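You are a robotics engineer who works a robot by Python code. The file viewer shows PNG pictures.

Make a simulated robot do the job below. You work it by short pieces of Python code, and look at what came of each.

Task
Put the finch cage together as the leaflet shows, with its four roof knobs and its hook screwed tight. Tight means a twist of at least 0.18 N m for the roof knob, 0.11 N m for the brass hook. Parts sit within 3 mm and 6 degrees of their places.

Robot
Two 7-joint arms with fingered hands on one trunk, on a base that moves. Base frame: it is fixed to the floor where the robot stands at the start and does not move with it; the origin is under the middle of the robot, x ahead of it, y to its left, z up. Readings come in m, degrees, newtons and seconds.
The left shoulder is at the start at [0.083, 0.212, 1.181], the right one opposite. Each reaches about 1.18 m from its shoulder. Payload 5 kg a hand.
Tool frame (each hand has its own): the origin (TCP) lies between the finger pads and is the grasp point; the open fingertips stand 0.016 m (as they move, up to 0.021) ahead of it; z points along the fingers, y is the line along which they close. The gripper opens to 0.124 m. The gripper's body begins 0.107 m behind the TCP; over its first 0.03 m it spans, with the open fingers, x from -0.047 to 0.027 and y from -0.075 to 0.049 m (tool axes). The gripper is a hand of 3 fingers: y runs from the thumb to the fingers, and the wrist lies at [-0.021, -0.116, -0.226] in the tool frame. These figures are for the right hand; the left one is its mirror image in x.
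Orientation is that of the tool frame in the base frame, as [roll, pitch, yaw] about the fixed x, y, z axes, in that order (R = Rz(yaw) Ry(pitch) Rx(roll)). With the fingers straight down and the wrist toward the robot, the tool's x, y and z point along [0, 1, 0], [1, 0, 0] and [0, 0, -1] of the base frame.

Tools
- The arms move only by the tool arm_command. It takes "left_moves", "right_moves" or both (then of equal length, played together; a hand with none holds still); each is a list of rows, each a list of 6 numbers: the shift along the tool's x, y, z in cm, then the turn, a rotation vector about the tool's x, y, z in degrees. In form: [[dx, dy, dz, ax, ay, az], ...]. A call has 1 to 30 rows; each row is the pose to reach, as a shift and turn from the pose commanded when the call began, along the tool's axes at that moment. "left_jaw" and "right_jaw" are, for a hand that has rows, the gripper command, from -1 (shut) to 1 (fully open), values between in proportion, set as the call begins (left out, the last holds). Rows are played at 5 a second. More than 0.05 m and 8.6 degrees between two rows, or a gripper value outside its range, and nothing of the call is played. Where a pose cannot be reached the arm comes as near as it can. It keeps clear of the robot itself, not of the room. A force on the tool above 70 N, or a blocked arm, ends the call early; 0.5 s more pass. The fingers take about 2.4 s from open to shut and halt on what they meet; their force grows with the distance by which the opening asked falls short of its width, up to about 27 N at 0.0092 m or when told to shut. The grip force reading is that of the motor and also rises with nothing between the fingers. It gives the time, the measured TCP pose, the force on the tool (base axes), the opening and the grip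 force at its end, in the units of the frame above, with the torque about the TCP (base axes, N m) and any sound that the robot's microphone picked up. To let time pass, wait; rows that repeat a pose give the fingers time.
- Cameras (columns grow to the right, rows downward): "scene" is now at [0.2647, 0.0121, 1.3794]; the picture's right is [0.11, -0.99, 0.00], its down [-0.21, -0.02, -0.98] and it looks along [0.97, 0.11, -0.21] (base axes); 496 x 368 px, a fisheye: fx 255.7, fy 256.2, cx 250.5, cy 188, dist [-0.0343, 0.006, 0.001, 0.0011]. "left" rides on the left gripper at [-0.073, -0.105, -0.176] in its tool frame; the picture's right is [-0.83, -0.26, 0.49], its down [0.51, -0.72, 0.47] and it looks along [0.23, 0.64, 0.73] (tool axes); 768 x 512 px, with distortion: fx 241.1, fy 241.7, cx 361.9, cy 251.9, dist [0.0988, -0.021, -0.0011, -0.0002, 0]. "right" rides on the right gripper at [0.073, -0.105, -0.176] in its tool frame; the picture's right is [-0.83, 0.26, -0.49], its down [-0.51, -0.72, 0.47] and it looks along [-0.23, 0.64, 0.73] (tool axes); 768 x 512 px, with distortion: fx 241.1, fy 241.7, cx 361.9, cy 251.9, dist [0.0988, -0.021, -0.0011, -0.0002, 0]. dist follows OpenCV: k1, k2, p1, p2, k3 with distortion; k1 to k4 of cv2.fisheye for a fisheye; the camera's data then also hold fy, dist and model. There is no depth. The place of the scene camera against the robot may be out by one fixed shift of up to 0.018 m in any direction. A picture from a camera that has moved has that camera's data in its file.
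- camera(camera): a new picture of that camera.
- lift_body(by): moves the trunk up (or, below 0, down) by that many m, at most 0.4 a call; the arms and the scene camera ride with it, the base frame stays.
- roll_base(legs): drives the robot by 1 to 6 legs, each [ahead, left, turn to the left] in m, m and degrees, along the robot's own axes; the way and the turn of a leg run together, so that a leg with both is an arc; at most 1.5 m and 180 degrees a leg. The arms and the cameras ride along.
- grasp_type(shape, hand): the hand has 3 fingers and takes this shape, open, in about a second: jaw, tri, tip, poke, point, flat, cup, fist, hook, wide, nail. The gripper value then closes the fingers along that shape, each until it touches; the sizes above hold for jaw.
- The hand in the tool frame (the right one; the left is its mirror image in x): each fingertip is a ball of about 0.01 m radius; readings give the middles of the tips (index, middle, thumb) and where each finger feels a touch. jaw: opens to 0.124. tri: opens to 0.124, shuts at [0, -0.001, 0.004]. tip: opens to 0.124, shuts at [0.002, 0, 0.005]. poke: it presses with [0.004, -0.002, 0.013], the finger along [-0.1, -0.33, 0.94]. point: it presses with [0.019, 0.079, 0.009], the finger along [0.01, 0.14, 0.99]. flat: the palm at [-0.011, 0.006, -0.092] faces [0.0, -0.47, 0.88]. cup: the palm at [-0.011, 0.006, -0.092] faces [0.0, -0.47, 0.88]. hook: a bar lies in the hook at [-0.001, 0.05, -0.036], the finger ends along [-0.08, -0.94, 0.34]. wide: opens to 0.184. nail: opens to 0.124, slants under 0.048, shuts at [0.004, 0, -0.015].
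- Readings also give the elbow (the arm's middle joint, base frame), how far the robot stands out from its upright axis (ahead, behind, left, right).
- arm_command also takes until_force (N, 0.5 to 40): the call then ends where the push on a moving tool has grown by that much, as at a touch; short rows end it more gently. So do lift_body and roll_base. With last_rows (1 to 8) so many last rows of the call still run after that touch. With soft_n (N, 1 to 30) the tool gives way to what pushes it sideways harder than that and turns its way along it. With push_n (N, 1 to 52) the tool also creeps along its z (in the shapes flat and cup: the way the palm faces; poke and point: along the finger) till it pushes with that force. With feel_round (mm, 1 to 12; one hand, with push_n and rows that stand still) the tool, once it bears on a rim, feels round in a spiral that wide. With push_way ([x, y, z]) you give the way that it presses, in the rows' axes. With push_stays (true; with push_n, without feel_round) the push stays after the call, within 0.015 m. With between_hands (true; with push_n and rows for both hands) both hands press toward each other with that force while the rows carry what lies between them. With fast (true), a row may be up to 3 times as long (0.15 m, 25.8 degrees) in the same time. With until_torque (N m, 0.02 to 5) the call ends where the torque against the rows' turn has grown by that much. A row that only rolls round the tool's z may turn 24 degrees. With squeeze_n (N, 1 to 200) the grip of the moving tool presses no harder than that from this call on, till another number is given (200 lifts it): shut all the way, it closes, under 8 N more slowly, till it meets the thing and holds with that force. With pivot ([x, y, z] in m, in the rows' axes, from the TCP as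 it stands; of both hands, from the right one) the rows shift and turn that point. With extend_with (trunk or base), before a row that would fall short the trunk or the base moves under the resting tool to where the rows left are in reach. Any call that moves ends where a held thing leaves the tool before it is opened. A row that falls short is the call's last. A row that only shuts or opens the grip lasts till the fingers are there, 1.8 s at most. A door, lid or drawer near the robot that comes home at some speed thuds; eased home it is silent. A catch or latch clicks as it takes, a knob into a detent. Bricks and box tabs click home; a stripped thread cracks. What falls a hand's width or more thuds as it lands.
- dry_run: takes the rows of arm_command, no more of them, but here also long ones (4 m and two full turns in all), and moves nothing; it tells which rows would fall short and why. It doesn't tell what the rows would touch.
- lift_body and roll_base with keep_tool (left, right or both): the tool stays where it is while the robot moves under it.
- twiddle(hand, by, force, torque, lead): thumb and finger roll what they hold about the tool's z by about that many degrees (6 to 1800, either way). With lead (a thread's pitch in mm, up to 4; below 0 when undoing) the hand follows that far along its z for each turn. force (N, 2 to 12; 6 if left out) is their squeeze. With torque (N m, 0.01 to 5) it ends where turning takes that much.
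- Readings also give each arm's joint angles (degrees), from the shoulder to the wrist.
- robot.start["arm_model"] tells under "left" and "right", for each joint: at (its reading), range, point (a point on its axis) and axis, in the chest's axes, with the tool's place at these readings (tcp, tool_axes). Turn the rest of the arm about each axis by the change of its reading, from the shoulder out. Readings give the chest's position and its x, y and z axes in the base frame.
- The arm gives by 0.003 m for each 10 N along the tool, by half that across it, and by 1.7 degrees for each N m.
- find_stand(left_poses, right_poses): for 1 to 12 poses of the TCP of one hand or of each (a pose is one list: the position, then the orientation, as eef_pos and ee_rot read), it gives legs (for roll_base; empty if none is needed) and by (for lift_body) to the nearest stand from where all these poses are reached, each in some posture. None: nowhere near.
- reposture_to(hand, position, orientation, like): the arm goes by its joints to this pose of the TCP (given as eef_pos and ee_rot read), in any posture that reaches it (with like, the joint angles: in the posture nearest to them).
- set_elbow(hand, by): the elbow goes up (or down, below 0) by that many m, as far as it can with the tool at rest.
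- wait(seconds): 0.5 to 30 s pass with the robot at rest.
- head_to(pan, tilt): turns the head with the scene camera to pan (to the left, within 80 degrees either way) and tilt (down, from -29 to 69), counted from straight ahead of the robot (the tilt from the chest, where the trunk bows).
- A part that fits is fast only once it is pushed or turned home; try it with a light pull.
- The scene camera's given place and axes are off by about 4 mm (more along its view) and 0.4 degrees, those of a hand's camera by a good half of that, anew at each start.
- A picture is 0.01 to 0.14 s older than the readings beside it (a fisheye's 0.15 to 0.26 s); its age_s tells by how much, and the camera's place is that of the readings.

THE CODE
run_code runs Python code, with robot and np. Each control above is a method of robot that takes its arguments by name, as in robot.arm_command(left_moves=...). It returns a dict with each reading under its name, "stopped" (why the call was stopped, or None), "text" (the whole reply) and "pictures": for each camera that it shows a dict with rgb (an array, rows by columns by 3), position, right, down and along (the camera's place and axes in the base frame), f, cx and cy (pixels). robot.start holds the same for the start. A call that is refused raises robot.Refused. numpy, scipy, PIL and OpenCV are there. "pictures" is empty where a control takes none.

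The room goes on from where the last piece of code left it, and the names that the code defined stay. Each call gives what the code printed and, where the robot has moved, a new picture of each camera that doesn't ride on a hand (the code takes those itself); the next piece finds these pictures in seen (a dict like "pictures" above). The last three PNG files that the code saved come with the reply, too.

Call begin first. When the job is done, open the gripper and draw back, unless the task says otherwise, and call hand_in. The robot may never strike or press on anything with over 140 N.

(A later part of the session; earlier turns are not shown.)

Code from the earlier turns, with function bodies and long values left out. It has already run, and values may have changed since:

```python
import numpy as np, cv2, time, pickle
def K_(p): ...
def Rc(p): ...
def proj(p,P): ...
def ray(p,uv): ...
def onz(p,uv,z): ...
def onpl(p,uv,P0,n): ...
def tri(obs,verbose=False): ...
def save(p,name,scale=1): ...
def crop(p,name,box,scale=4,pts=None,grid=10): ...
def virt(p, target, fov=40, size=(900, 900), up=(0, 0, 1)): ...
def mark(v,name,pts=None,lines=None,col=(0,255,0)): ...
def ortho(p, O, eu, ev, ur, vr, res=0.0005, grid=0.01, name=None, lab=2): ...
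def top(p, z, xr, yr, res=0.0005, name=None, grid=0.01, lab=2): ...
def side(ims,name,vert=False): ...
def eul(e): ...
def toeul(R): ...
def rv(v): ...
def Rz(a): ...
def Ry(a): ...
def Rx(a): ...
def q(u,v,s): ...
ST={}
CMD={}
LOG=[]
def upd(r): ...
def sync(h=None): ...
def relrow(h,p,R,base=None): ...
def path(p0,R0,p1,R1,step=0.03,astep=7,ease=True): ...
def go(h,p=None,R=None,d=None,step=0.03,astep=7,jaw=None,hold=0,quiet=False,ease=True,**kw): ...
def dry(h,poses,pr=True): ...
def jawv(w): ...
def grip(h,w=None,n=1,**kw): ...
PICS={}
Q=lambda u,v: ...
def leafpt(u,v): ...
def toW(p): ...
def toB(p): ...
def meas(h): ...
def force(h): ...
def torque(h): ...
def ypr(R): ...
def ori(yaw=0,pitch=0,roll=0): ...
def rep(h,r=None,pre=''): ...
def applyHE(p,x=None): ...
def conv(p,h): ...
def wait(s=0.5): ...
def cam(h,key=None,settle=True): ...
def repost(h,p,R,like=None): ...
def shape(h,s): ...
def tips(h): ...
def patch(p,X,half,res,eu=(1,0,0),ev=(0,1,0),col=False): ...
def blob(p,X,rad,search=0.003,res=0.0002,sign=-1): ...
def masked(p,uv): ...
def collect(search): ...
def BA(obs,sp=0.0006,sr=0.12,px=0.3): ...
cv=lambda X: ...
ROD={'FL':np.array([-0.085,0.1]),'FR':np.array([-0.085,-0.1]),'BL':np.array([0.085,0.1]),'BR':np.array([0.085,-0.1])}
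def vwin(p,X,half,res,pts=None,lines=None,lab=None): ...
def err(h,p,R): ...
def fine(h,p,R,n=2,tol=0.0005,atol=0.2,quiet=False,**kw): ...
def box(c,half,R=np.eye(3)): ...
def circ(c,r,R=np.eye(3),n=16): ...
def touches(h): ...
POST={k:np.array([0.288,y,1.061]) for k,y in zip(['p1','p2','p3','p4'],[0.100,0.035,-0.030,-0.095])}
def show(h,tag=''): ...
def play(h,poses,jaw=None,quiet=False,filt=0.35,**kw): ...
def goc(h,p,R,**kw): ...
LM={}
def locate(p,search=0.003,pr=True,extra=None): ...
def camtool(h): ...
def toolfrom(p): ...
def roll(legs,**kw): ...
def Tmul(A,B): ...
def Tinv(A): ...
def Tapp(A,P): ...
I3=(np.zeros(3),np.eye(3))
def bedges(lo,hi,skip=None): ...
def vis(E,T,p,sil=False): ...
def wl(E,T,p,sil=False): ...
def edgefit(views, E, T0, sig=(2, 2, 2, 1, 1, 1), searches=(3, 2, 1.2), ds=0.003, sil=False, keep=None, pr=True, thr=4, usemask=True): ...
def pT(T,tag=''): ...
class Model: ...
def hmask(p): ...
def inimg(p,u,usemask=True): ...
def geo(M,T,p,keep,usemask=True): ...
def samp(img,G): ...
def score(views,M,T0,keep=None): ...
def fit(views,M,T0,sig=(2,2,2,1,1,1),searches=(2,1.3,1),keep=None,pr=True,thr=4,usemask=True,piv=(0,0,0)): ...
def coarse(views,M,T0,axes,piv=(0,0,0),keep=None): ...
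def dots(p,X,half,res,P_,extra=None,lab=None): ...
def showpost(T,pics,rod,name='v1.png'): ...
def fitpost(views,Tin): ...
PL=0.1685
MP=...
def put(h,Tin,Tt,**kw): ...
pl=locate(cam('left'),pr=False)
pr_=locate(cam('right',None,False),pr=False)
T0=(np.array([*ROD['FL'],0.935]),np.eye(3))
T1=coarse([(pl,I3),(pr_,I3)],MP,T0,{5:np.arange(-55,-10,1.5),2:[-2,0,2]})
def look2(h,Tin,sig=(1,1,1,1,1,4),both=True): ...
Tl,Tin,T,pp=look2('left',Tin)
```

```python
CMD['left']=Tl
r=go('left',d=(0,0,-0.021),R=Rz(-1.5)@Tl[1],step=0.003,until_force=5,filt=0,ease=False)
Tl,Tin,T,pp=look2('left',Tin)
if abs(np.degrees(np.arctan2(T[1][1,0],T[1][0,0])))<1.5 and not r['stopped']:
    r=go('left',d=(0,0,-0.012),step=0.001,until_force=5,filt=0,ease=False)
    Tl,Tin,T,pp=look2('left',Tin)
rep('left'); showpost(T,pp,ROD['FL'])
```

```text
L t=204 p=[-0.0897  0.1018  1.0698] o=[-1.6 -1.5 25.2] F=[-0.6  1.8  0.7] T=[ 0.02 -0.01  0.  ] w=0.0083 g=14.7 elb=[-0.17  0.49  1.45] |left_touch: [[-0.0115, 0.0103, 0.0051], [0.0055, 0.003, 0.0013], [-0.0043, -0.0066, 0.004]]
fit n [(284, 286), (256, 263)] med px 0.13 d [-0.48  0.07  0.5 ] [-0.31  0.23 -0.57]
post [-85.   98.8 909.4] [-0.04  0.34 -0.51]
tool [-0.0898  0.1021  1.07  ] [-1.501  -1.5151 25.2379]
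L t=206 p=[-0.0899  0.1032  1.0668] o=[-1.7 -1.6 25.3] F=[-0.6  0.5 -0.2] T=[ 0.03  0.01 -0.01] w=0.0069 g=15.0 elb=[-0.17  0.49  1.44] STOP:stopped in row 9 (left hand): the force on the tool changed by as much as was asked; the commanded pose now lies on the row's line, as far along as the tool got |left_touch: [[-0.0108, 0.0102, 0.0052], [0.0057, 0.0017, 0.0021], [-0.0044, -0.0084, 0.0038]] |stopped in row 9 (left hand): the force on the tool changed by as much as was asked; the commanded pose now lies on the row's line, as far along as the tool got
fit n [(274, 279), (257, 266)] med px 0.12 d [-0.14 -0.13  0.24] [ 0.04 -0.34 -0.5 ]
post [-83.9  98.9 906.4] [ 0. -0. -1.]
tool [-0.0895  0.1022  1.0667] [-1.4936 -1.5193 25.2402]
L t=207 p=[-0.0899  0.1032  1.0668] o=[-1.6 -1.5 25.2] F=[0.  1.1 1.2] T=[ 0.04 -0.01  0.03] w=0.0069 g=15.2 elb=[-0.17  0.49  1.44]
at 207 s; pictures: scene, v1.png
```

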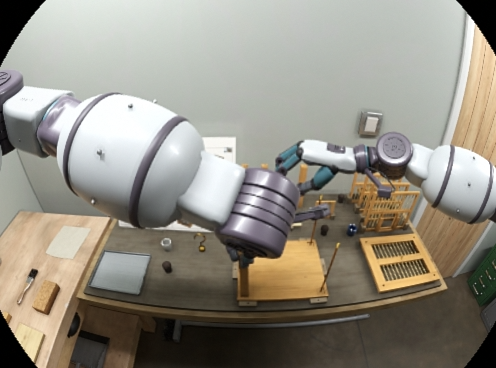

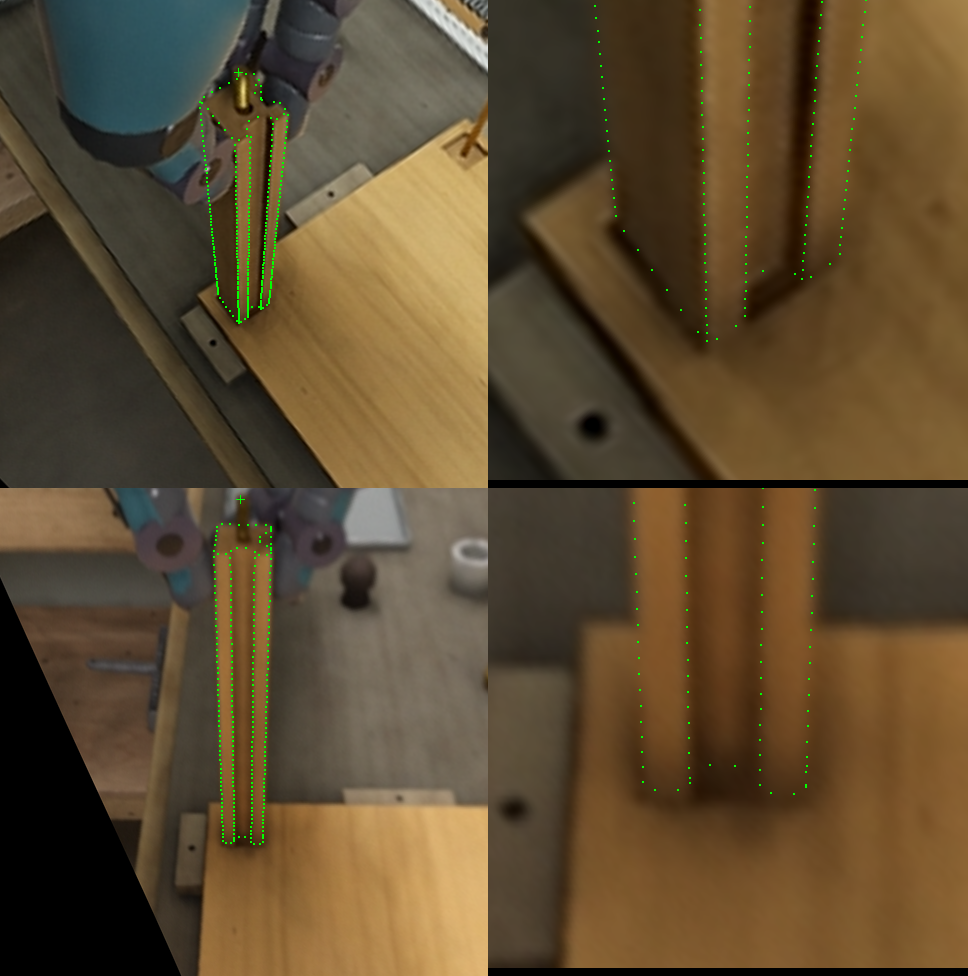

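```python
CMD['left']=Tl
go('left',d=(-0.0012,0.002,0.001),R=Rz(1)@Tl[1],filt=0,hold=1)
Tl,Tin,T,pp=look2('left',Tin)
r=go('left',d=(0,0,-0.010),step=0.001,until_force=5,filt=0,ease=False)
Tl,Tin,T,pp=look2('left',Tin)
rep('left'); showpost(T,pp,ROD['FL'])
```

```text
L t=207 p=[-0.0903  0.1036  1.0678] o=[-1.6 -1.5 26.1] F=[-0.1  0.6 -0.7] T=[-0.01 -0.01 -0.05] w=0.0069 g=14.8 elb=[-0.17  0.49  1.45] |left_touch: [[-0.0112, 0.0108, 0.0045], [0.0046, 0.0016, 0.002], [-0.0042, -0.0078, 0.0042]]
fit n [(280, 283), (258, 263)] med px 0.13 d [ 0.26 -0.36 -0.1 ] [0.08 0.29 1.8 ]
post [-85.2  99.9 907. ] [-0.01  0.26  1.77]
tool [-0.0904  0.1035  1.0674] [-1.5906 -1.4993 26.2163]
L t=209 p=[-0.0905  0.1045  1.0662] o=[-1.6 -1.4 26.3] F=[-0.1  0.   1.8] T=[-0.02 -0.04 -0.01] w=0.0071 g=15.5 elb=[-0.17  0.49  1.45] STOP:stopped in row 5 (left hand): the force on the tool changed by as much as was asked; the commanded pose now lies on the row's line, as far along as the tool got |left_touch: [[-0.0108, 0.0119, 0.0051], [0.0051, 0.001, 0.0028], [-0.003, -0.008, 0.0038]] |stopped in row 5 (left hand): the force on the tool changed by as much as was asked; the commanded pose now lies on the row's line, as far along as the tool got
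fit n [(281, 285), (255, 263)] med px 0.12 d [-0.05  0.03  0.23] [-0.42  0.09 -0.18]
post [-85.2  98.9 906. ] [-0.43  0.32  1.6 ]
tool [-0.0902  0.1037  1.0662] [-1.6056 -1.5257 26.2169]
L t=210 p=[-0.0904  0.1045  1.0662] o=[-1.6 -1.4 26.3] F=[-1.2 -0.4  1.6] T=[-0.03 -0.04  0.  ] w=0.0072 g=15.0 elb=[-0.17  0.49  1.45]
at 210 s; pictures: scene, v1.png
```

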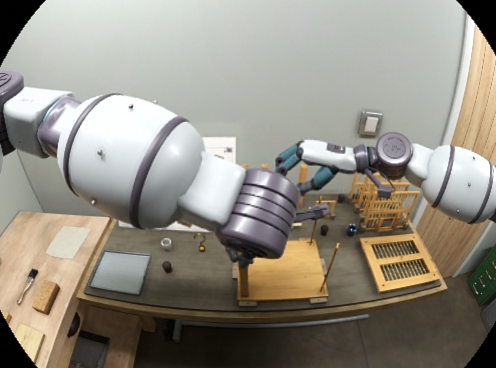

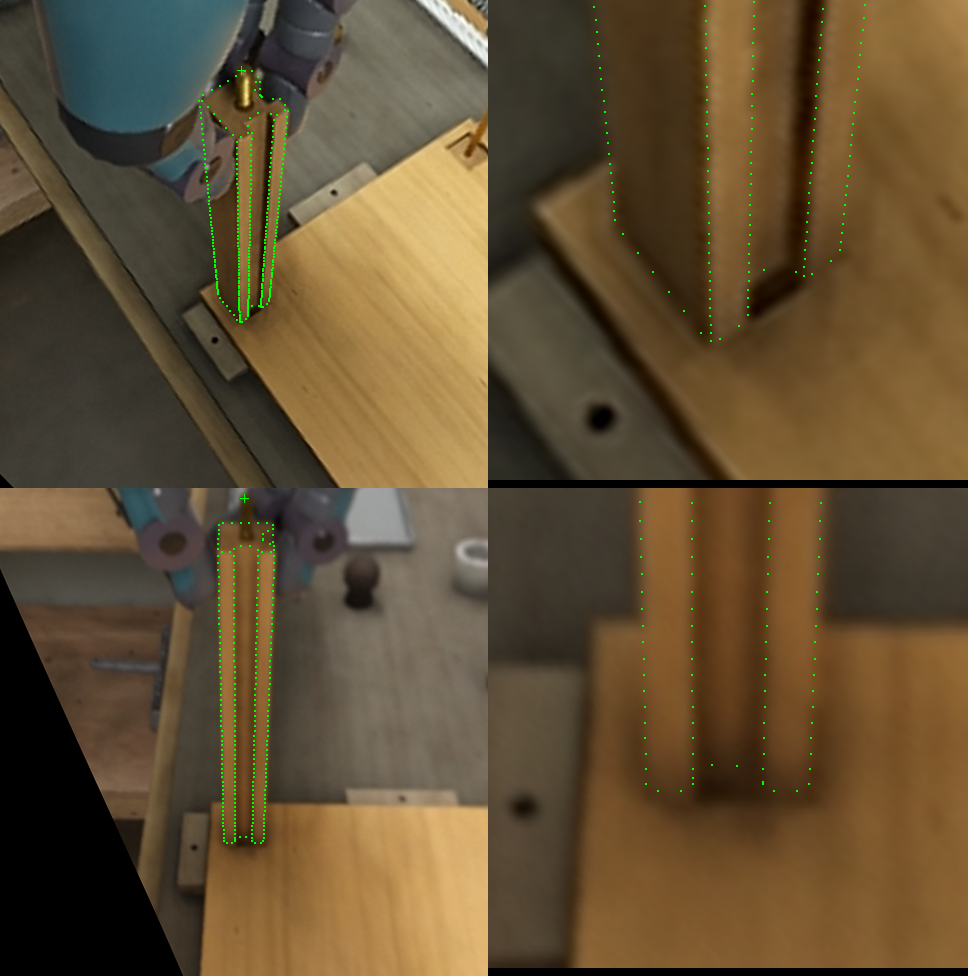

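```python
LMs=dict(LM)
def sq(c,h,z): 
    P_=[np.array([c[0]+a*h,c[1]+b*h,z]) for a,b in ((1,1),(1,-1),(-1,-1),(-1,1))]; return list(zip(P_,P_[1:]+P_[:1]))
for k in PICS:
    if k[:2] in('a1','a2','a3','cl','cr','L0','b0','b3'): locate(PICS[k],pr=False)
V=[(PICS[k],I3) for k in ['a1','a2','cl0','cl1','cl3','cl4','cl5','cl6','L0']]
for rn in ROD:
    for h in (0.0105,):
        M=Model([],edges=sq((0,0),h,0),ds=0.002)
        T_=fit(V,M,(np.array([*ROD[rn],0.905]),np.eye(3)),sig=(2,2,3,.01,.01,.5),searches=(1.5,1,1),pr=False); pT(T_,rn)
ims=[]
for k,rn in [('a1','FR'),('L0','FR'),('a2','BR'),('cl1','BR'),('cl4','FL'),('cl5','FL')]:
    X=np.array([*ROD[rn],0.905]); ims.append(vwin(PICS[k],X,0.02,0.0001,[X],sq(ROD[rn],0.0105,0.905),k)[0])
side([side(ims[:3],None),side(ims[3:],None)],'v1.png',True)
```

```text
FL [-85.   99.9 904.2] [-0.    0.    0.15]
FR [ -85.1 -100.   903.7] [-0.    0.    0.06]
BL [ 84.9  99.9 903.9] [ 0.   -0.    0.09]
BR [  84.9 -100.2  903.6] [-0.  -0.   0.1]
at 210 s; pictures: v1.png
```

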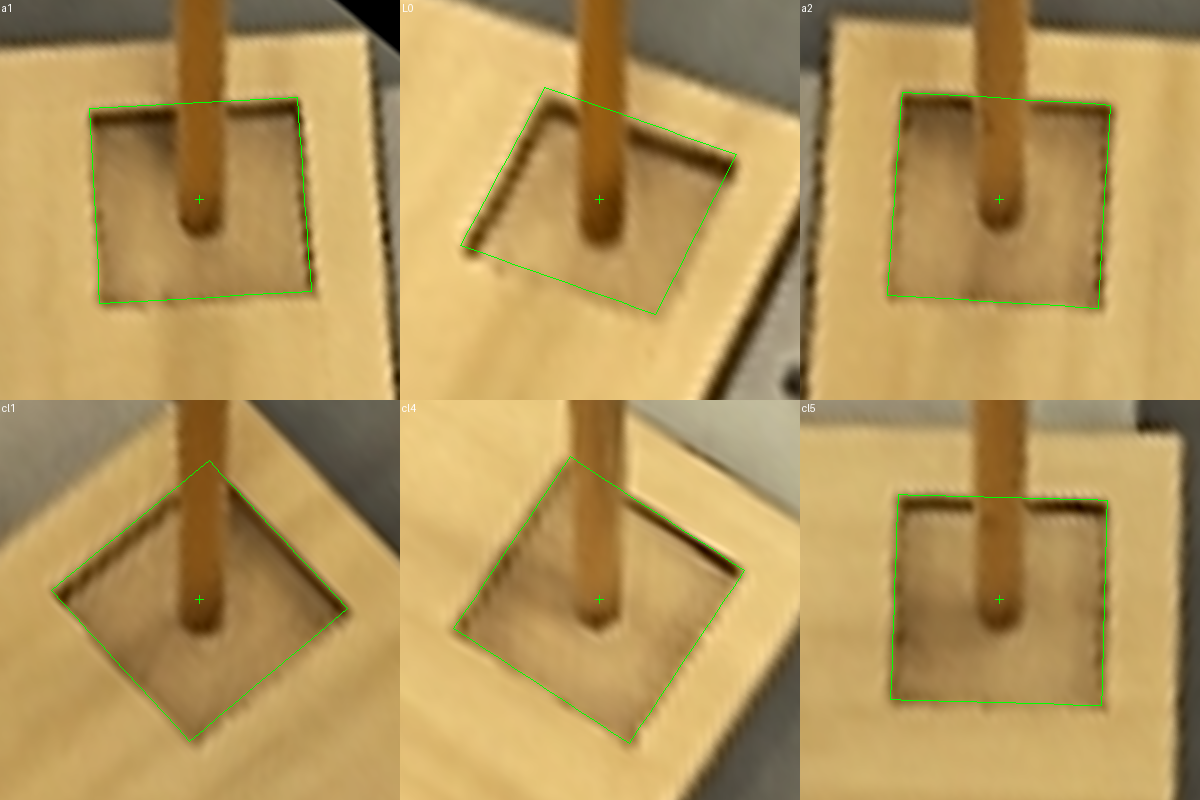

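```python
grip('left',0.04,n=2)
go('left',d=(0,0,0.05),quiet=True)
go('left',(-0.085,0.1,1.125),ori(0),quiet=True)
def lookpost(T,sig=(1,1,2,.5,.5,3),hs=('left','right')):
    V=[(locate(cam(h,None,i==0),pr=False),I3) for i,h in enumerate(hs)]
    T=fit(V,MP,T,sig=sig,piv=(0,0,0.08)); pT(T,'post'); print('top',np.round(Tapp(T,(0,0,PL))*1000,1)); return T,[v[0] for v in V]
T,pp=lookpost(T); showpost(T,pp,ROD['FL'])
```

```text
L t=212 p=[-0.0904  0.1046  1.0657] o=[-1.6 -1.4 26.3] F=[-0.1  0.2 -0.2] T=[ 0.01 -0.03 -0.01] w=0.0409 g=0.1 elb=[-0.17  0.49  1.44] |left_mean force: [0.23, -0.11, 0.56]
fit n [(307, 314), (315, 324)] med px 0.14 d [ 0.28 -0.18 -0.17] [0.36 0.05 2.16]
post [-85.   99.2 905.9] [-0.06  0.38  3.75]
top [ -83.9   99.5 1074.4]
at 215 s; pictures: scene, v1.png
```

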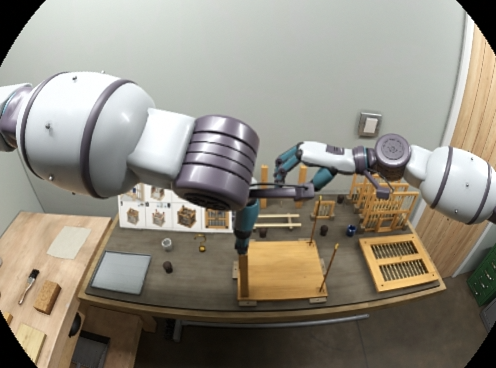

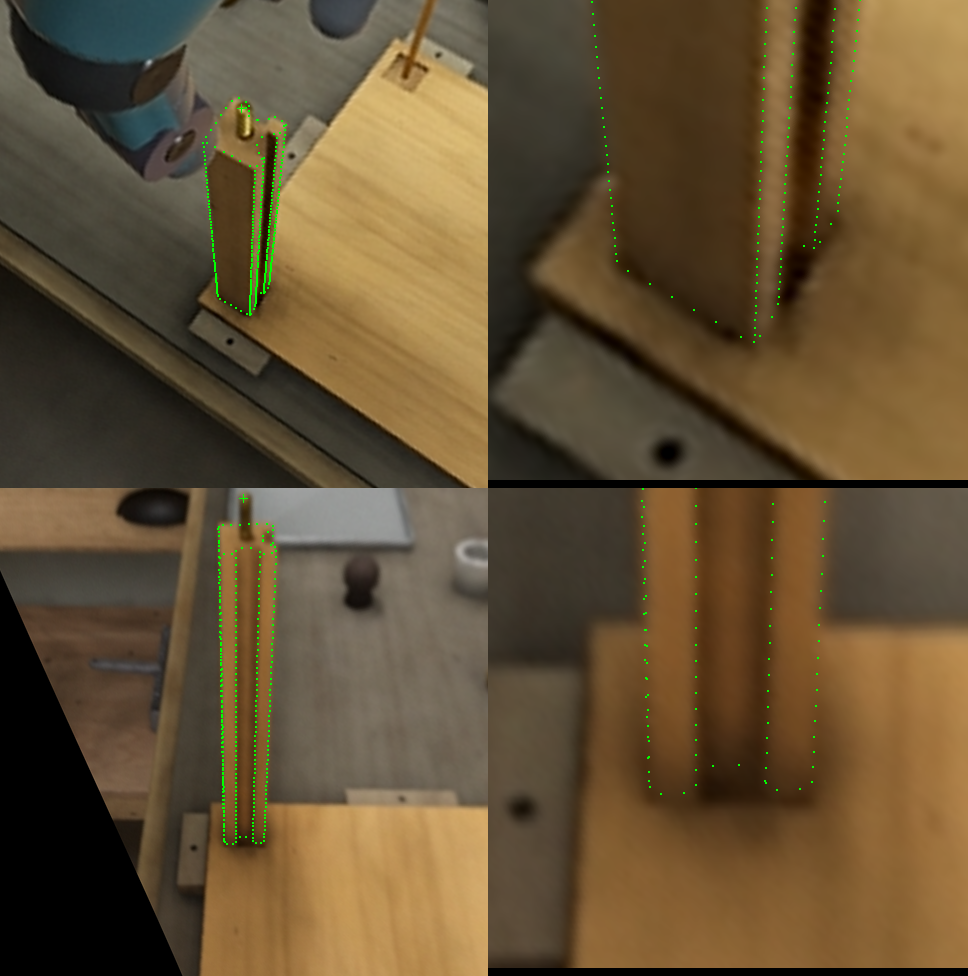

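```python
shape('left','tip'); grip('left',0.038,n=2,quiet=True)
goc('left',(-0.0845,0.0995,1.10),ori(0),quiet=True)
go('left',(-0.0845,0.0995,1.064),ori(0),step=0.006,until_force=4)
grip('left',None,squeeze_n=10)
T,pp=lookpost(T); Tl=toolfrom(pp[0]); Tin=Tmul(Tinv(Tl),T); CMD['left']=Tl
go('left',d=(0,0,0.003),filt=0,hold=1)
Tl,Tin,T,pp=look2('left',Tin); showpost(T,pp,ROD['FL'])
```

```text
L t=216 p=[-0.0844  0.0999  1.1225] o=[-0.  0. -0.] F=[-0.3  0.  -0.4] T=[0.01 0.01 0.01] w=0.1198 g=0.0 elb=[-0.21  0.55  1.47]
L t=221 p=[-0.0853  0.0992  1.0627] o=[-0.  0. -0.] F=[ 0.6 -0.6  0.3] T=[-0.02  0.01  0.01] w=0.0345 g=0.1 elb=[-0.2   0.54  1.43]
L t=223 p=[-0.0853  0.0993  1.0626] o=[-0.  0. -0.] F=[-0.6  0.3 -0.2] T=[ 0.01 -0.02  0.01] w=0.0131 g=4.4 elb=[-0.2   0.54  1.43] |left_mean force: [0.02, 0.15, 0.15] |left_touch: [[-0.0021, 0.0098, 0.0052], None, [-0.0005, -0.01, 0.0039]]
fit n [(277, 282), (300, 324)] med px 0.18 d [-1.93 -1.5   2.38] [ 0.15 -0.13  0.56]
post [-86.7  97.8 908.3] [0.09 0.25 4.32]
top [ -85.9   97.6 1076.8]
L t=224 p=[-0.0863  0.099   1.0675] o=[-0.  -0.1 -0. ] F=[-0.1  1.1  0.2] T=[-0.01 -0.02  0.01] w=0.0133 g=4.9 elb=[-0.2   0.55  1.43] |left_touch: [[-0.0014, 0.0092, 0.0062], None, [-0.0002, -0.0106, 0.0025]]
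fit n [(282, 284), (306, 324)] med px 0.16 d [ 0.18  0.09 -0.46] [-0.03  0.05 -0.04]
post [-86.5  97.8 910.5] [0.06 0.2  4.29]
tool [-0.0855  0.0995  1.0671] [ 0.0842 -0.0063  0.0084]
at 224 s; pictures: scene, v1.png
```

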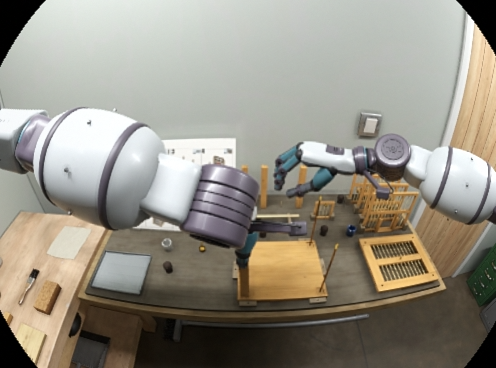

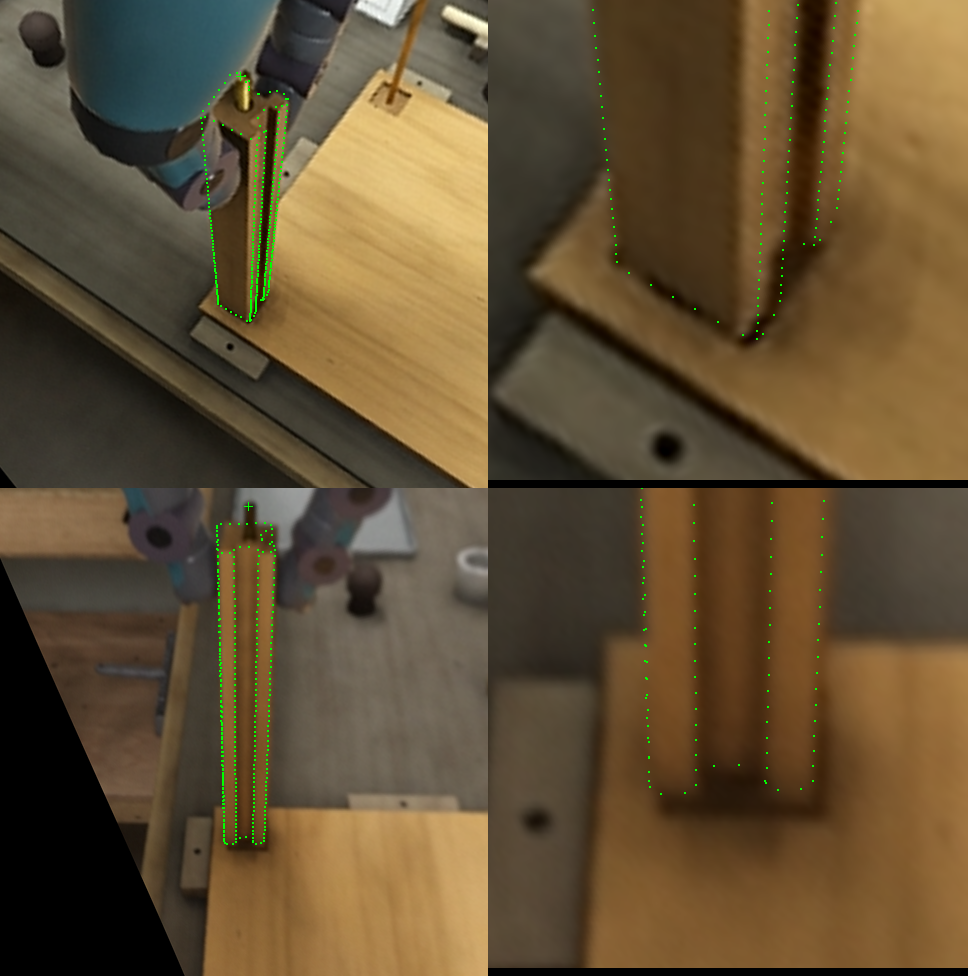

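```python
def mfit(V,M,T0,starts,piv=(0,0,0),keep=None,**kw):
    best=(-1,None); piv=np.array(piv,float)
    for x in starts:
        x=np.array(x,float); R=rv(x[3:]); T=Tmul(T0,(x[:3]*1e-3+piv-R@piv,R))
        T=fit(V,M,T,piv=piv,pr=False,keep=keep,**kw); s=score(V,M,T,keep)
        if s>best[0]: best=(s,T)
    print('score %.2f'%best[0],end=' ')
    return fit(V,M,best[1],piv=piv,keep=keep,**{**kw,'searches':(1,)})
YS=[(0,0,0,0,0,a) for a in (-9,-6,-3,0,3,6,9)]
def look2(h,Tin,sig=(1,1,1,1,1,3),both=True,starts=YS):
    o='right' if h=='left' else 'left'
    a=locate(cam(h),pr=False); Tl=toolfrom(a); V=[(a,Tl)]
    if both: V.append((locate(cam(o,None,False),pr=False),Tl))
    Tin=mfit(V,MP,Tin,starts,sig=sig,piv=(0,0,0.158)); T=Tmul(Tl,Tin); pT(T,'post'); print('tool',Tl[0],ypr(Tl[1])); return Tl,Tin,T,[v[0] for v in V]
def lookpost(T,sig=(1,1,2,.5,.5,3),hs=('left','right')):
    V=[(locate(cam(h,None,i==0),pr=False),I3) for i,h in enumerate(hs)]
    T=mfit(V,MP,T,YS,sig=sig,piv=(0,0,0.08)); pT(T,'post'); print('top',np.round(Tapp(T,(0,0,PL))*1000,1)); return T,[v[0] for v in V]
Tin=Tmul(Tinv(Tl),(np.array([-0.085,0.1,0.909]),np.eye(3)))
Tl,Tin,T,pp=look2('left',Tin); showpost(T,pp,ROD['FL'])
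```

```text
score 14.08 fit n [(273, 281), (423, 432)] med px 0.14 d [-0.02 -0.02  0.01] [ 0.01 -0.01 -0.02]
post [-85.4  98.8 909.6] [-0.1   0.16 -2.4 ]
tool [-0.0855  0.0995  1.0672] [0.0911 0.0061 0.0137]
at 225 s; pictures: scene, v1.png
```

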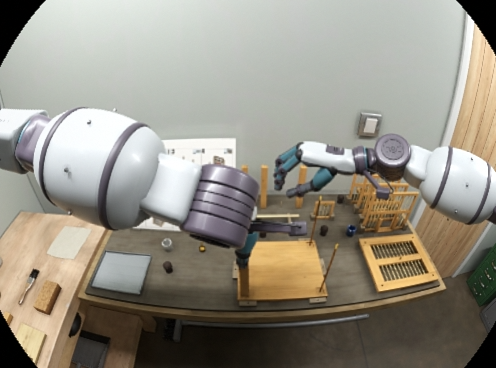

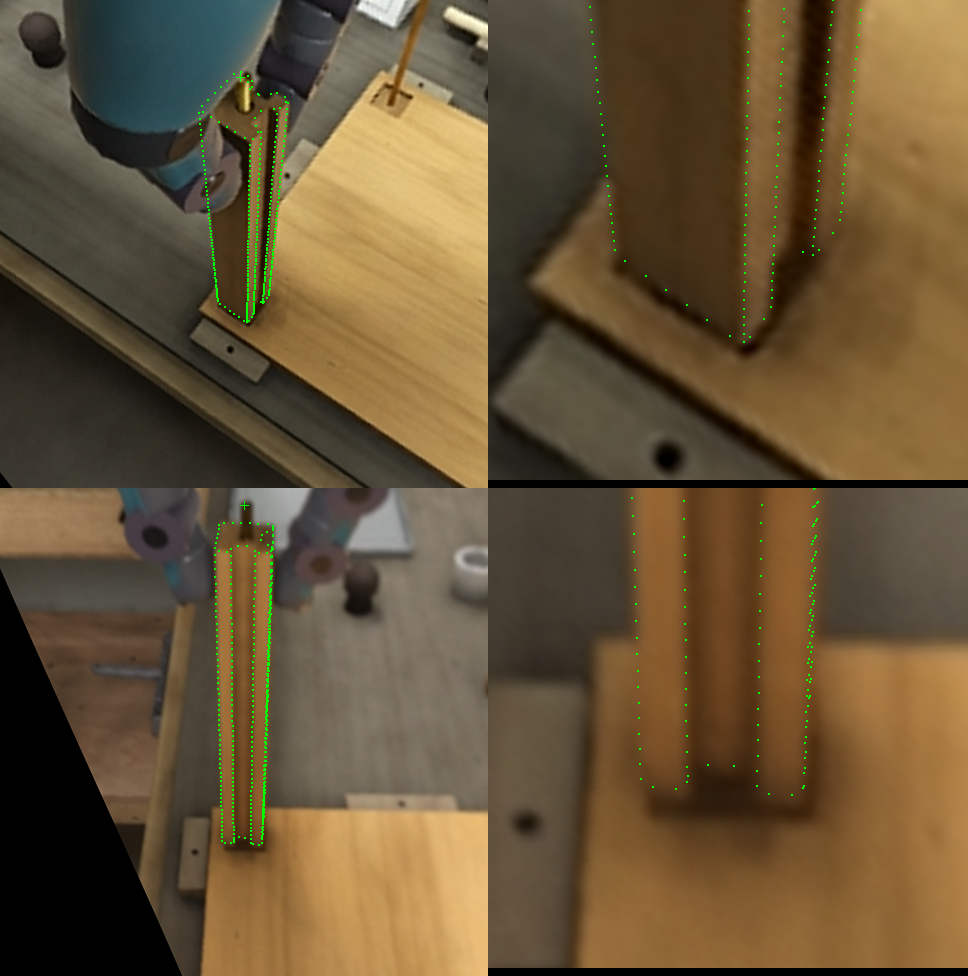

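```python
CMD['left']=Tl
put('left',Tin,(np.array([*ROD['FL'],0.909]),np.eye(3)),filt=0,hold=1)
Tl,Tin,T,pp=look2('left',Tin)
r=go('left',d=(0,0,-0.010),step=0.001,until_force=3,filt=0,ease=False)
Tl,Tin,T,pp=look2('left',Tin); showpost(T,pp,ROD['FL'])
```

```text
L t=226 p=[-0.0852  0.0991  1.0655] o=[0.  0.  1.9] F=[-0.5  0.2 -0.8] T=[-0.01 -0.02  0.02] w=0.0133 g=5.0 elb=[-0.19  0.54  1.43] |left_touch: [[-0.0027, 0.0093, 0.0054], None, [-0.0002, -0.0109, 0.0035]]
score 14.27 fit n [(266, 286), (256, 263)] med px 0.12 d [-0.01 -0.01  0.09] [0.01 0.   0.  ]
post [-85.2  98.7 909. ] [-0.12  0.12 -0.06]
tool [-0.0852  0.1     1.0666] [0.067  0.0252 1.9942]
L t=228 p=[-0.0852  0.1     1.062 ] o=[0.  0.  1.9] F=[0. 0. 0.] T=[ 0.02 -0.03  0.04] w=0.0145 g=6.1 elb=[-0.19  0.54  1.43] STOP:stopped in row 7 (left hand): the force on the tool changed by as much as was asked; the commanded pose now lies on the row's line, as far along as the tool got |left_touch: [[-0.0025, 0.0096, 0.0045], None, [-0.0016, -0.0109, 0.0034]] |stopped in row 7 (left hand): the force on the tool changed by as much as was asked; the commanded pose now lies on the row's line, as far along as the tool got
score 13.90 fit n [(275, 285), (422, 432)] med px 0.12 d [-0.   -0.02  0.14] [ 0.01 -0.    0.01]
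post [-84.8 100.  905.9] [ 0.29 -0.06 -1.72]
tool [-0.0854  0.1003  1.0625] [0.0341 0.0587 2.0069]
at 228 s; pictures: scene, v1.png
```

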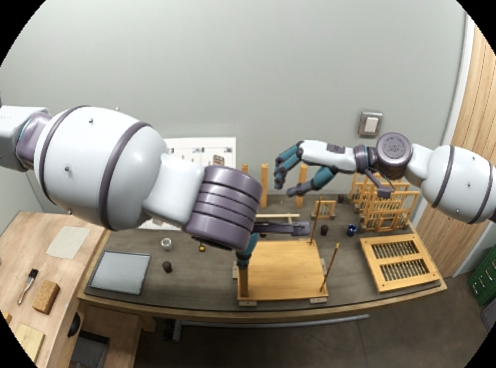

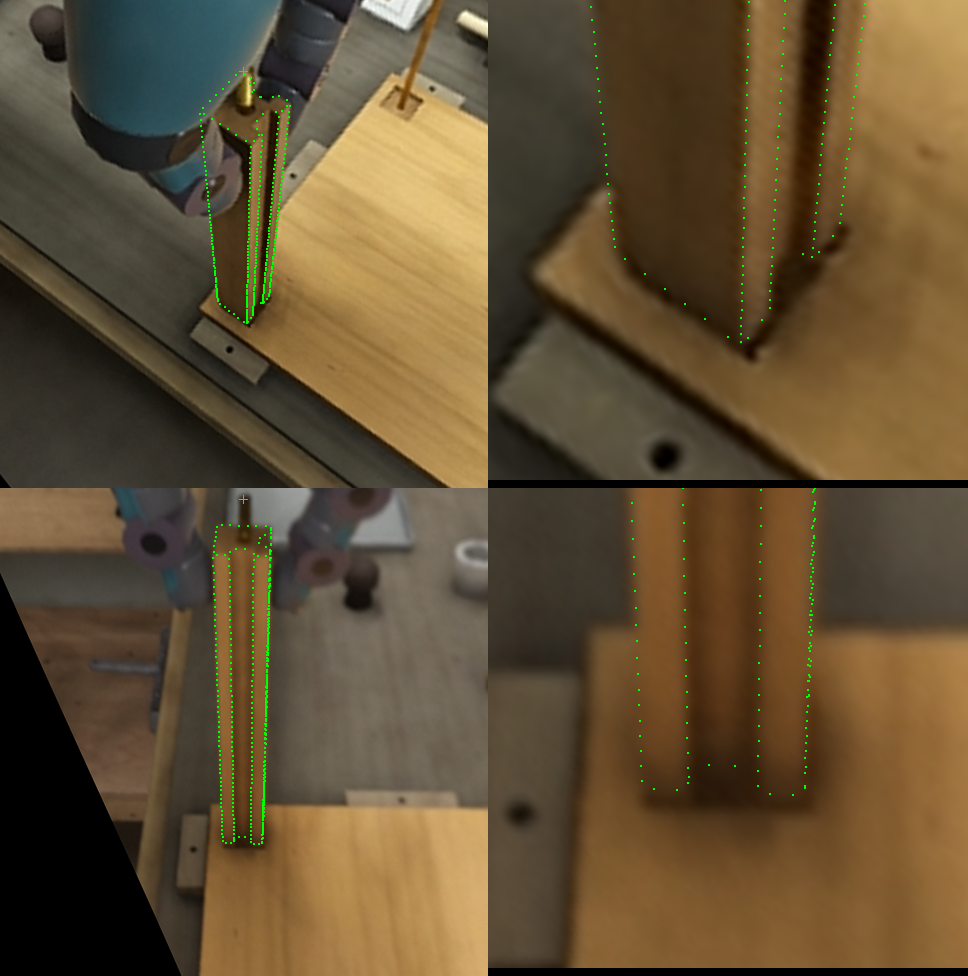

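```python
def wiggle(h,yaw=3,tilt=0.4,n=16,cyc=4,push=1,lat=0.0):
    p0,R0=CMD[h]; ps=[]
    for i in range(n):
        a=2*np.pi*i/n
        ps.append((p0+lat*np.array([np.cos(a),np.sin(a),0]),rv([tilt*np.cos(a),tilt*np.sin(a),yaw*np.sin(cyc*a)])@R0))
    ps+=[(p0,R0)]*2
    return play(h,ps,push_n=push)
CMD['left']=Tl
r=wiggle('left',yaw=3,tilt=0.6,n=24,cyc=6,push=1)
Tl,Tin,T,pp=look2('left',Tin); showpost(T,pp,ROD['FL'])
```

```text
L t=234 p=[-0.0846  0.1001  1.0579] o=[ 0.3 -0.3  2.5] F=[-0.2 -0.4  1.3] T=[-0.   -0.01 -0.01] w=0.0132 g=4.1 elb=[-0.19  0.54  1.41] |left_touch: [[-0.0019, 0.0093, 0.0057], None, [-0.001, -0.0115, 0.0042]]
score 13.88 fit n [(279, 283), (417, 432)] med px 0.13 d [ 0.04  0.02 -0.05] [-0.02  0.02 -0.05]
post [-84.9  99.5 902.2] [ 0.    0.07 -1.82]
tool [-0.0853  0.1003  1.0591] [ 0.336  -0.3396  2.3661]
at 234 s; pictures: scene, v1.png
```

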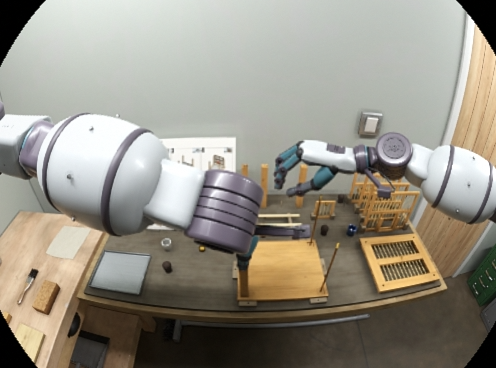

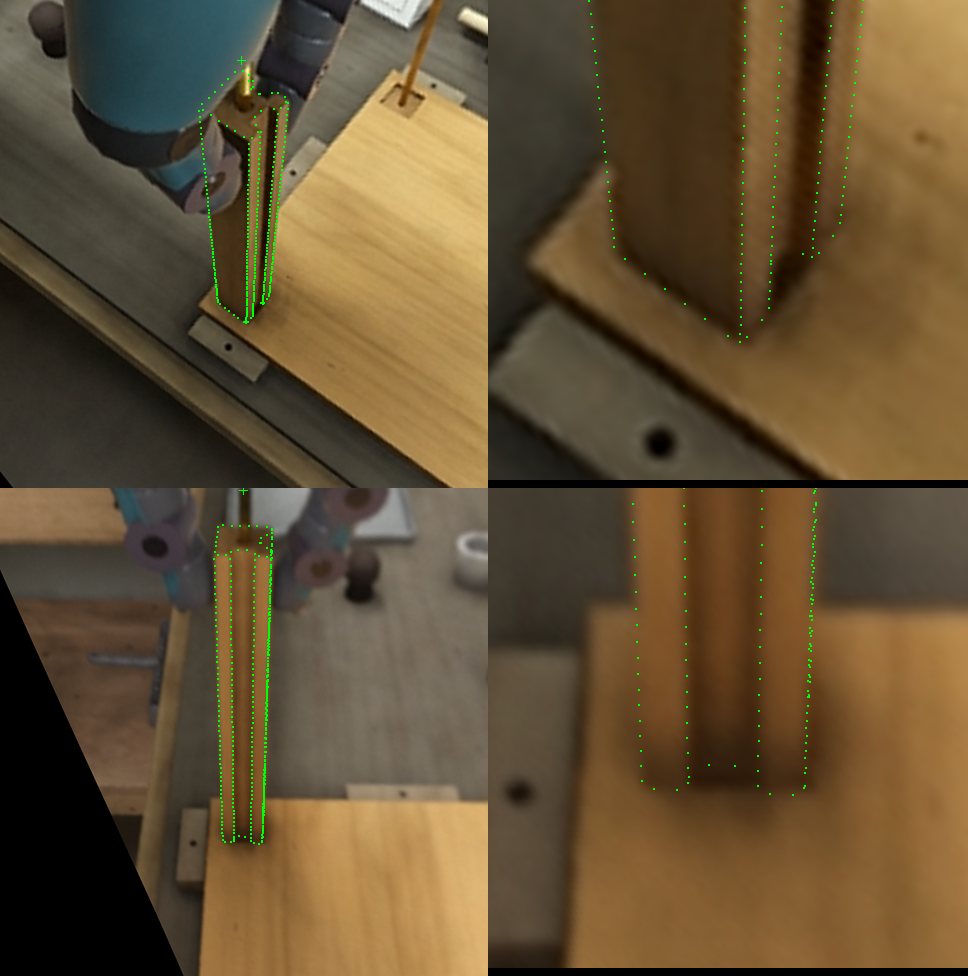

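```python
CMD['left']=Tl
go('left',R=Rz(1.8)@Tl[1],hold=1,filt=0,quiet=True)
grip('left',0.04,n=2,quiet=True)
go('left',(-0.085,0.1,1.125),ori(0),quiet=True)
T,pp=lookpost(T); showpost(T,pp,ROD['FL']); POSTT={'FL':T}
```

```text
score 13.61 fit n [(312, 316), (257, 263)] med px 0.13 d [0.01 0.   0.02] [-0.   -0.01 -0.07]
post [-85.1  99.3 902.3] [-0.04  0.01  0.16]
top [ -85.    99.4 1070.8]
at 239 s; pictures: scene, v1.png
```

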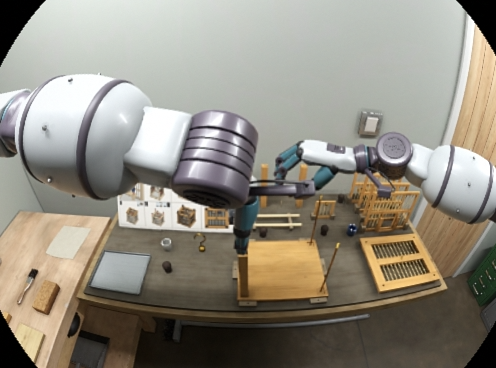

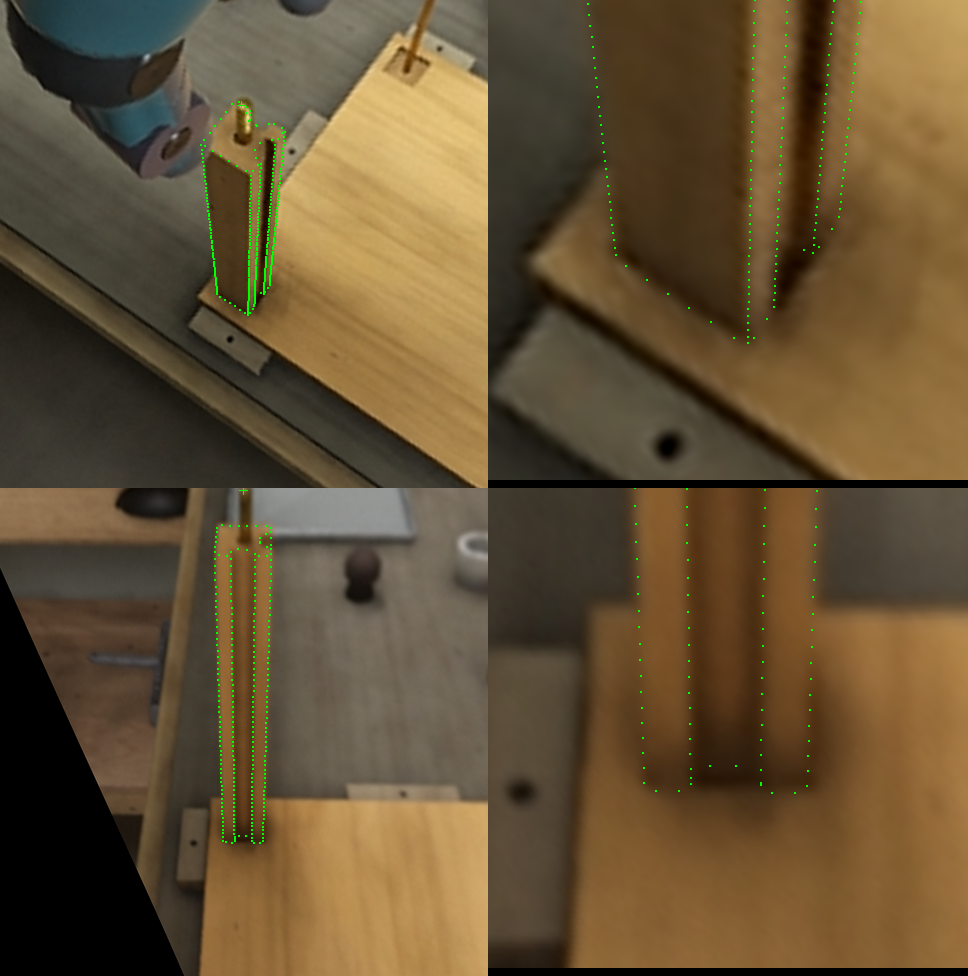

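```python
def pickpost(h,key,R_,sq=25,dz=-0.008,w=0.036):
    X=POST[key]
    goc(h,X+[0,0,0.03],R_,quiet=True)
    p=locate(cam(h)); Tl=toolfrom(p); print('tool',Tl[0],ypr(Tl[1])); CMD[h]=Tl
    r=go(h,X+[0,0,dz],R_,step=0.006,until_force=4,filt=0)
    if r['stopped']: return
    LM.pop(key,None)
    grip(h,None,squeeze_n=sq)
    p=locate(cam(h),pr=False); Tl=toolfrom(p); CMD[h]=Tl
    Tin=Tmul(Tinv(Tl),(X-[0,0,PL],np.eye(3)))
    go(h,d=(0,0,0.012),step=0.004,quiet=True,filt=0)
    Tl,Tin,T,pp=look2(h,Tin,both=False); showpost(T,pp,(0,0))
    return Tin
go('right',(0.02,-0.22,1.17),ori(60,30),quiet=True)
go('left',(0.2,0.035,1.13),ori(0),quiet=True)
Tin=pickpost('left','p2',ori(0))
```

```text
loc left [('p4', 0.0)] [ 0.7  1.  -0.3] [-0.03  0.04  0.02]
tool [0.2884 0.0343 1.0901] [-0.0009 -0.0609 -0.0959]
L t=249 p=[0.2868 0.0369 1.0529] o=[-0.1  0.  -0.1] F=[-1.2  0.4 -0.2] T=[-0.02  0.03  0.  ] w=0.0389 g=0.0 elb=[-0.12  0.38  1.36]
L t=251 p=[0.2868 0.0366 1.0531] o=[-0.2  0.  -0.1] F=[-0.  -0.1  0.5] T=[-0.02  0.02 -0.01] w=0.0124 g=10.9 elb=[-0.12  0.39  1.36] |left_mean force: [0.11, 0.04, 0.14] |left_touch: [[-0.0008, 0.0103, 0.0022], None, [0.0003, -0.0086, 0.0032]]
score 8.85 fit n [(282, 293)] med px 0.12 d [ 0.02 -0.03 -0.1 ] [ 0.02  0.   -0.11]
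post [288.8  34.8 905.2] [ 0.51  0.46 -1.61]
tool [0.2885 0.0342 1.0658] [-0.1564 -0.0206 -0.0639]
at 254 s; pictures: scene, v1.png
```

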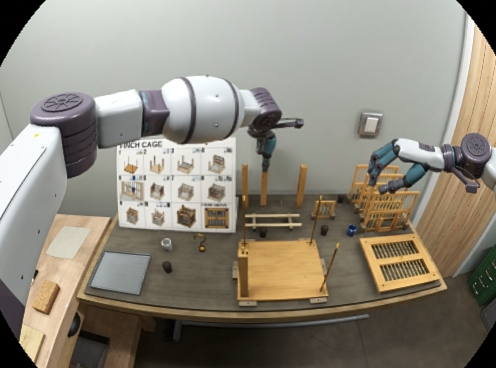

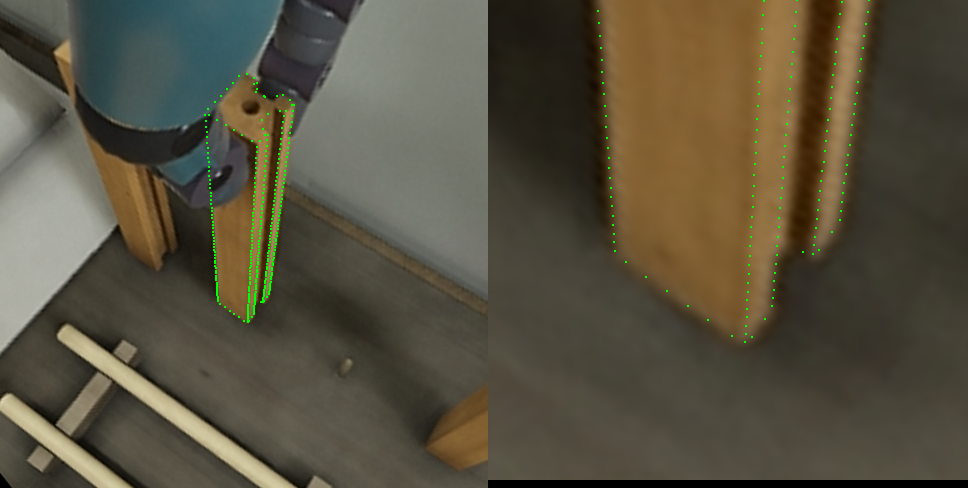

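```python
go('left',d=(0,0,0.02),step=0.01,quiet=True)
go('left',(0.26,0.035,1.28),ori(0),step=0.025,quiet=True)
Tt=(np.array([*ROD['BL'],1.112]),Rz(-90))
pt,Rt=Tmul(Tt,Tinv(Tin))
r=dry('left',[(pt,Rt),(pt-[0,0,0.21],Rt)],False); print(r['text'][:200])
if 'every row' in r['text']:
    goc('left',pt,Rt,astep=6)
    goc('right',(0.17,-0.03,1.15),ori(75,35))
    Tl=toolfrom(locate(cam('left')))
    def look3(h,Tin):
        o='right' if h=='left' else 'left'
        a=locate(cam(h)); Tl=toolfrom(a); V=[(a,Tl),(locate(cam(o,None,False)),Tl)]
        T1=coarse(V,MP,Tin,{3:np.arange(-3,3.1,0.4),4:np.arange(-3,3.1,0.4)},piv=(0,0,0.158))
        Tin=mfit(V,MP,T1,YS,sig=(1,1,1,1,1,3),piv=(0,0,0.158)); T=Tmul(Tl,Tin); pT(T,'post'); return Tl,Tin,T,[v[0] for v in V]
    Tl,Tin,T,pp=look3('left',Tin); showpost(T,pp,ROD['BL'])
```

```text
every row is in reach
left fingertips at the last pose, as now bent (base frame): [[0.859, 0.07, 1.058], [0.872, 0.089, 1.134], [0.856, 0.1, 1.06]]
L t=261 p=[0.0854 0.1009 1.2737] o=[ -0.6  -0.5 -88.2] F=[0.5 1.  0. ] T=[0.   0.01 0.  ] w=0.0094 g=11.3 elb=[-0.18  0.54  1.37] |left_touch: [[-0.0043, 0.0084, 0.0043], None, [-0.0042, -0.0088, 0.0032]]
R t=265 p=[ 0.1705 -0.0291  1.1531] o=[ -0.1 -35.3  75. ] F=[ 1.1 -0.1 -0.2] T=[0.   0.01 0.  ] w=0.0126 g=0.0 elb=[-0.25 -0.48  1.25]
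no landmarks
loc left [('s5', 0.0)] [ 0.3 -0.1 -0.2] [ 0.01  0.08 -0.03]
loc right [('s1', 0.0), ('s3', 0.0), ('p4', 0.0)] [ 0.4  0.4 -0. ] [-0.04  0.01 -0.13]
coarse 10.83 [0.  0.  0.  2.2 2.6 0. ]
score 14.52 fit n [(298, 299), (398, 416)] med px 0.18 d [-0.14 -0.16  0.16] [ 0.07 -0.08 -0.41]
post [  92.7  104.1 1112.7] [  3.59   2.52 -91.44]
at 266 s; pictures: scene, v1.png
```

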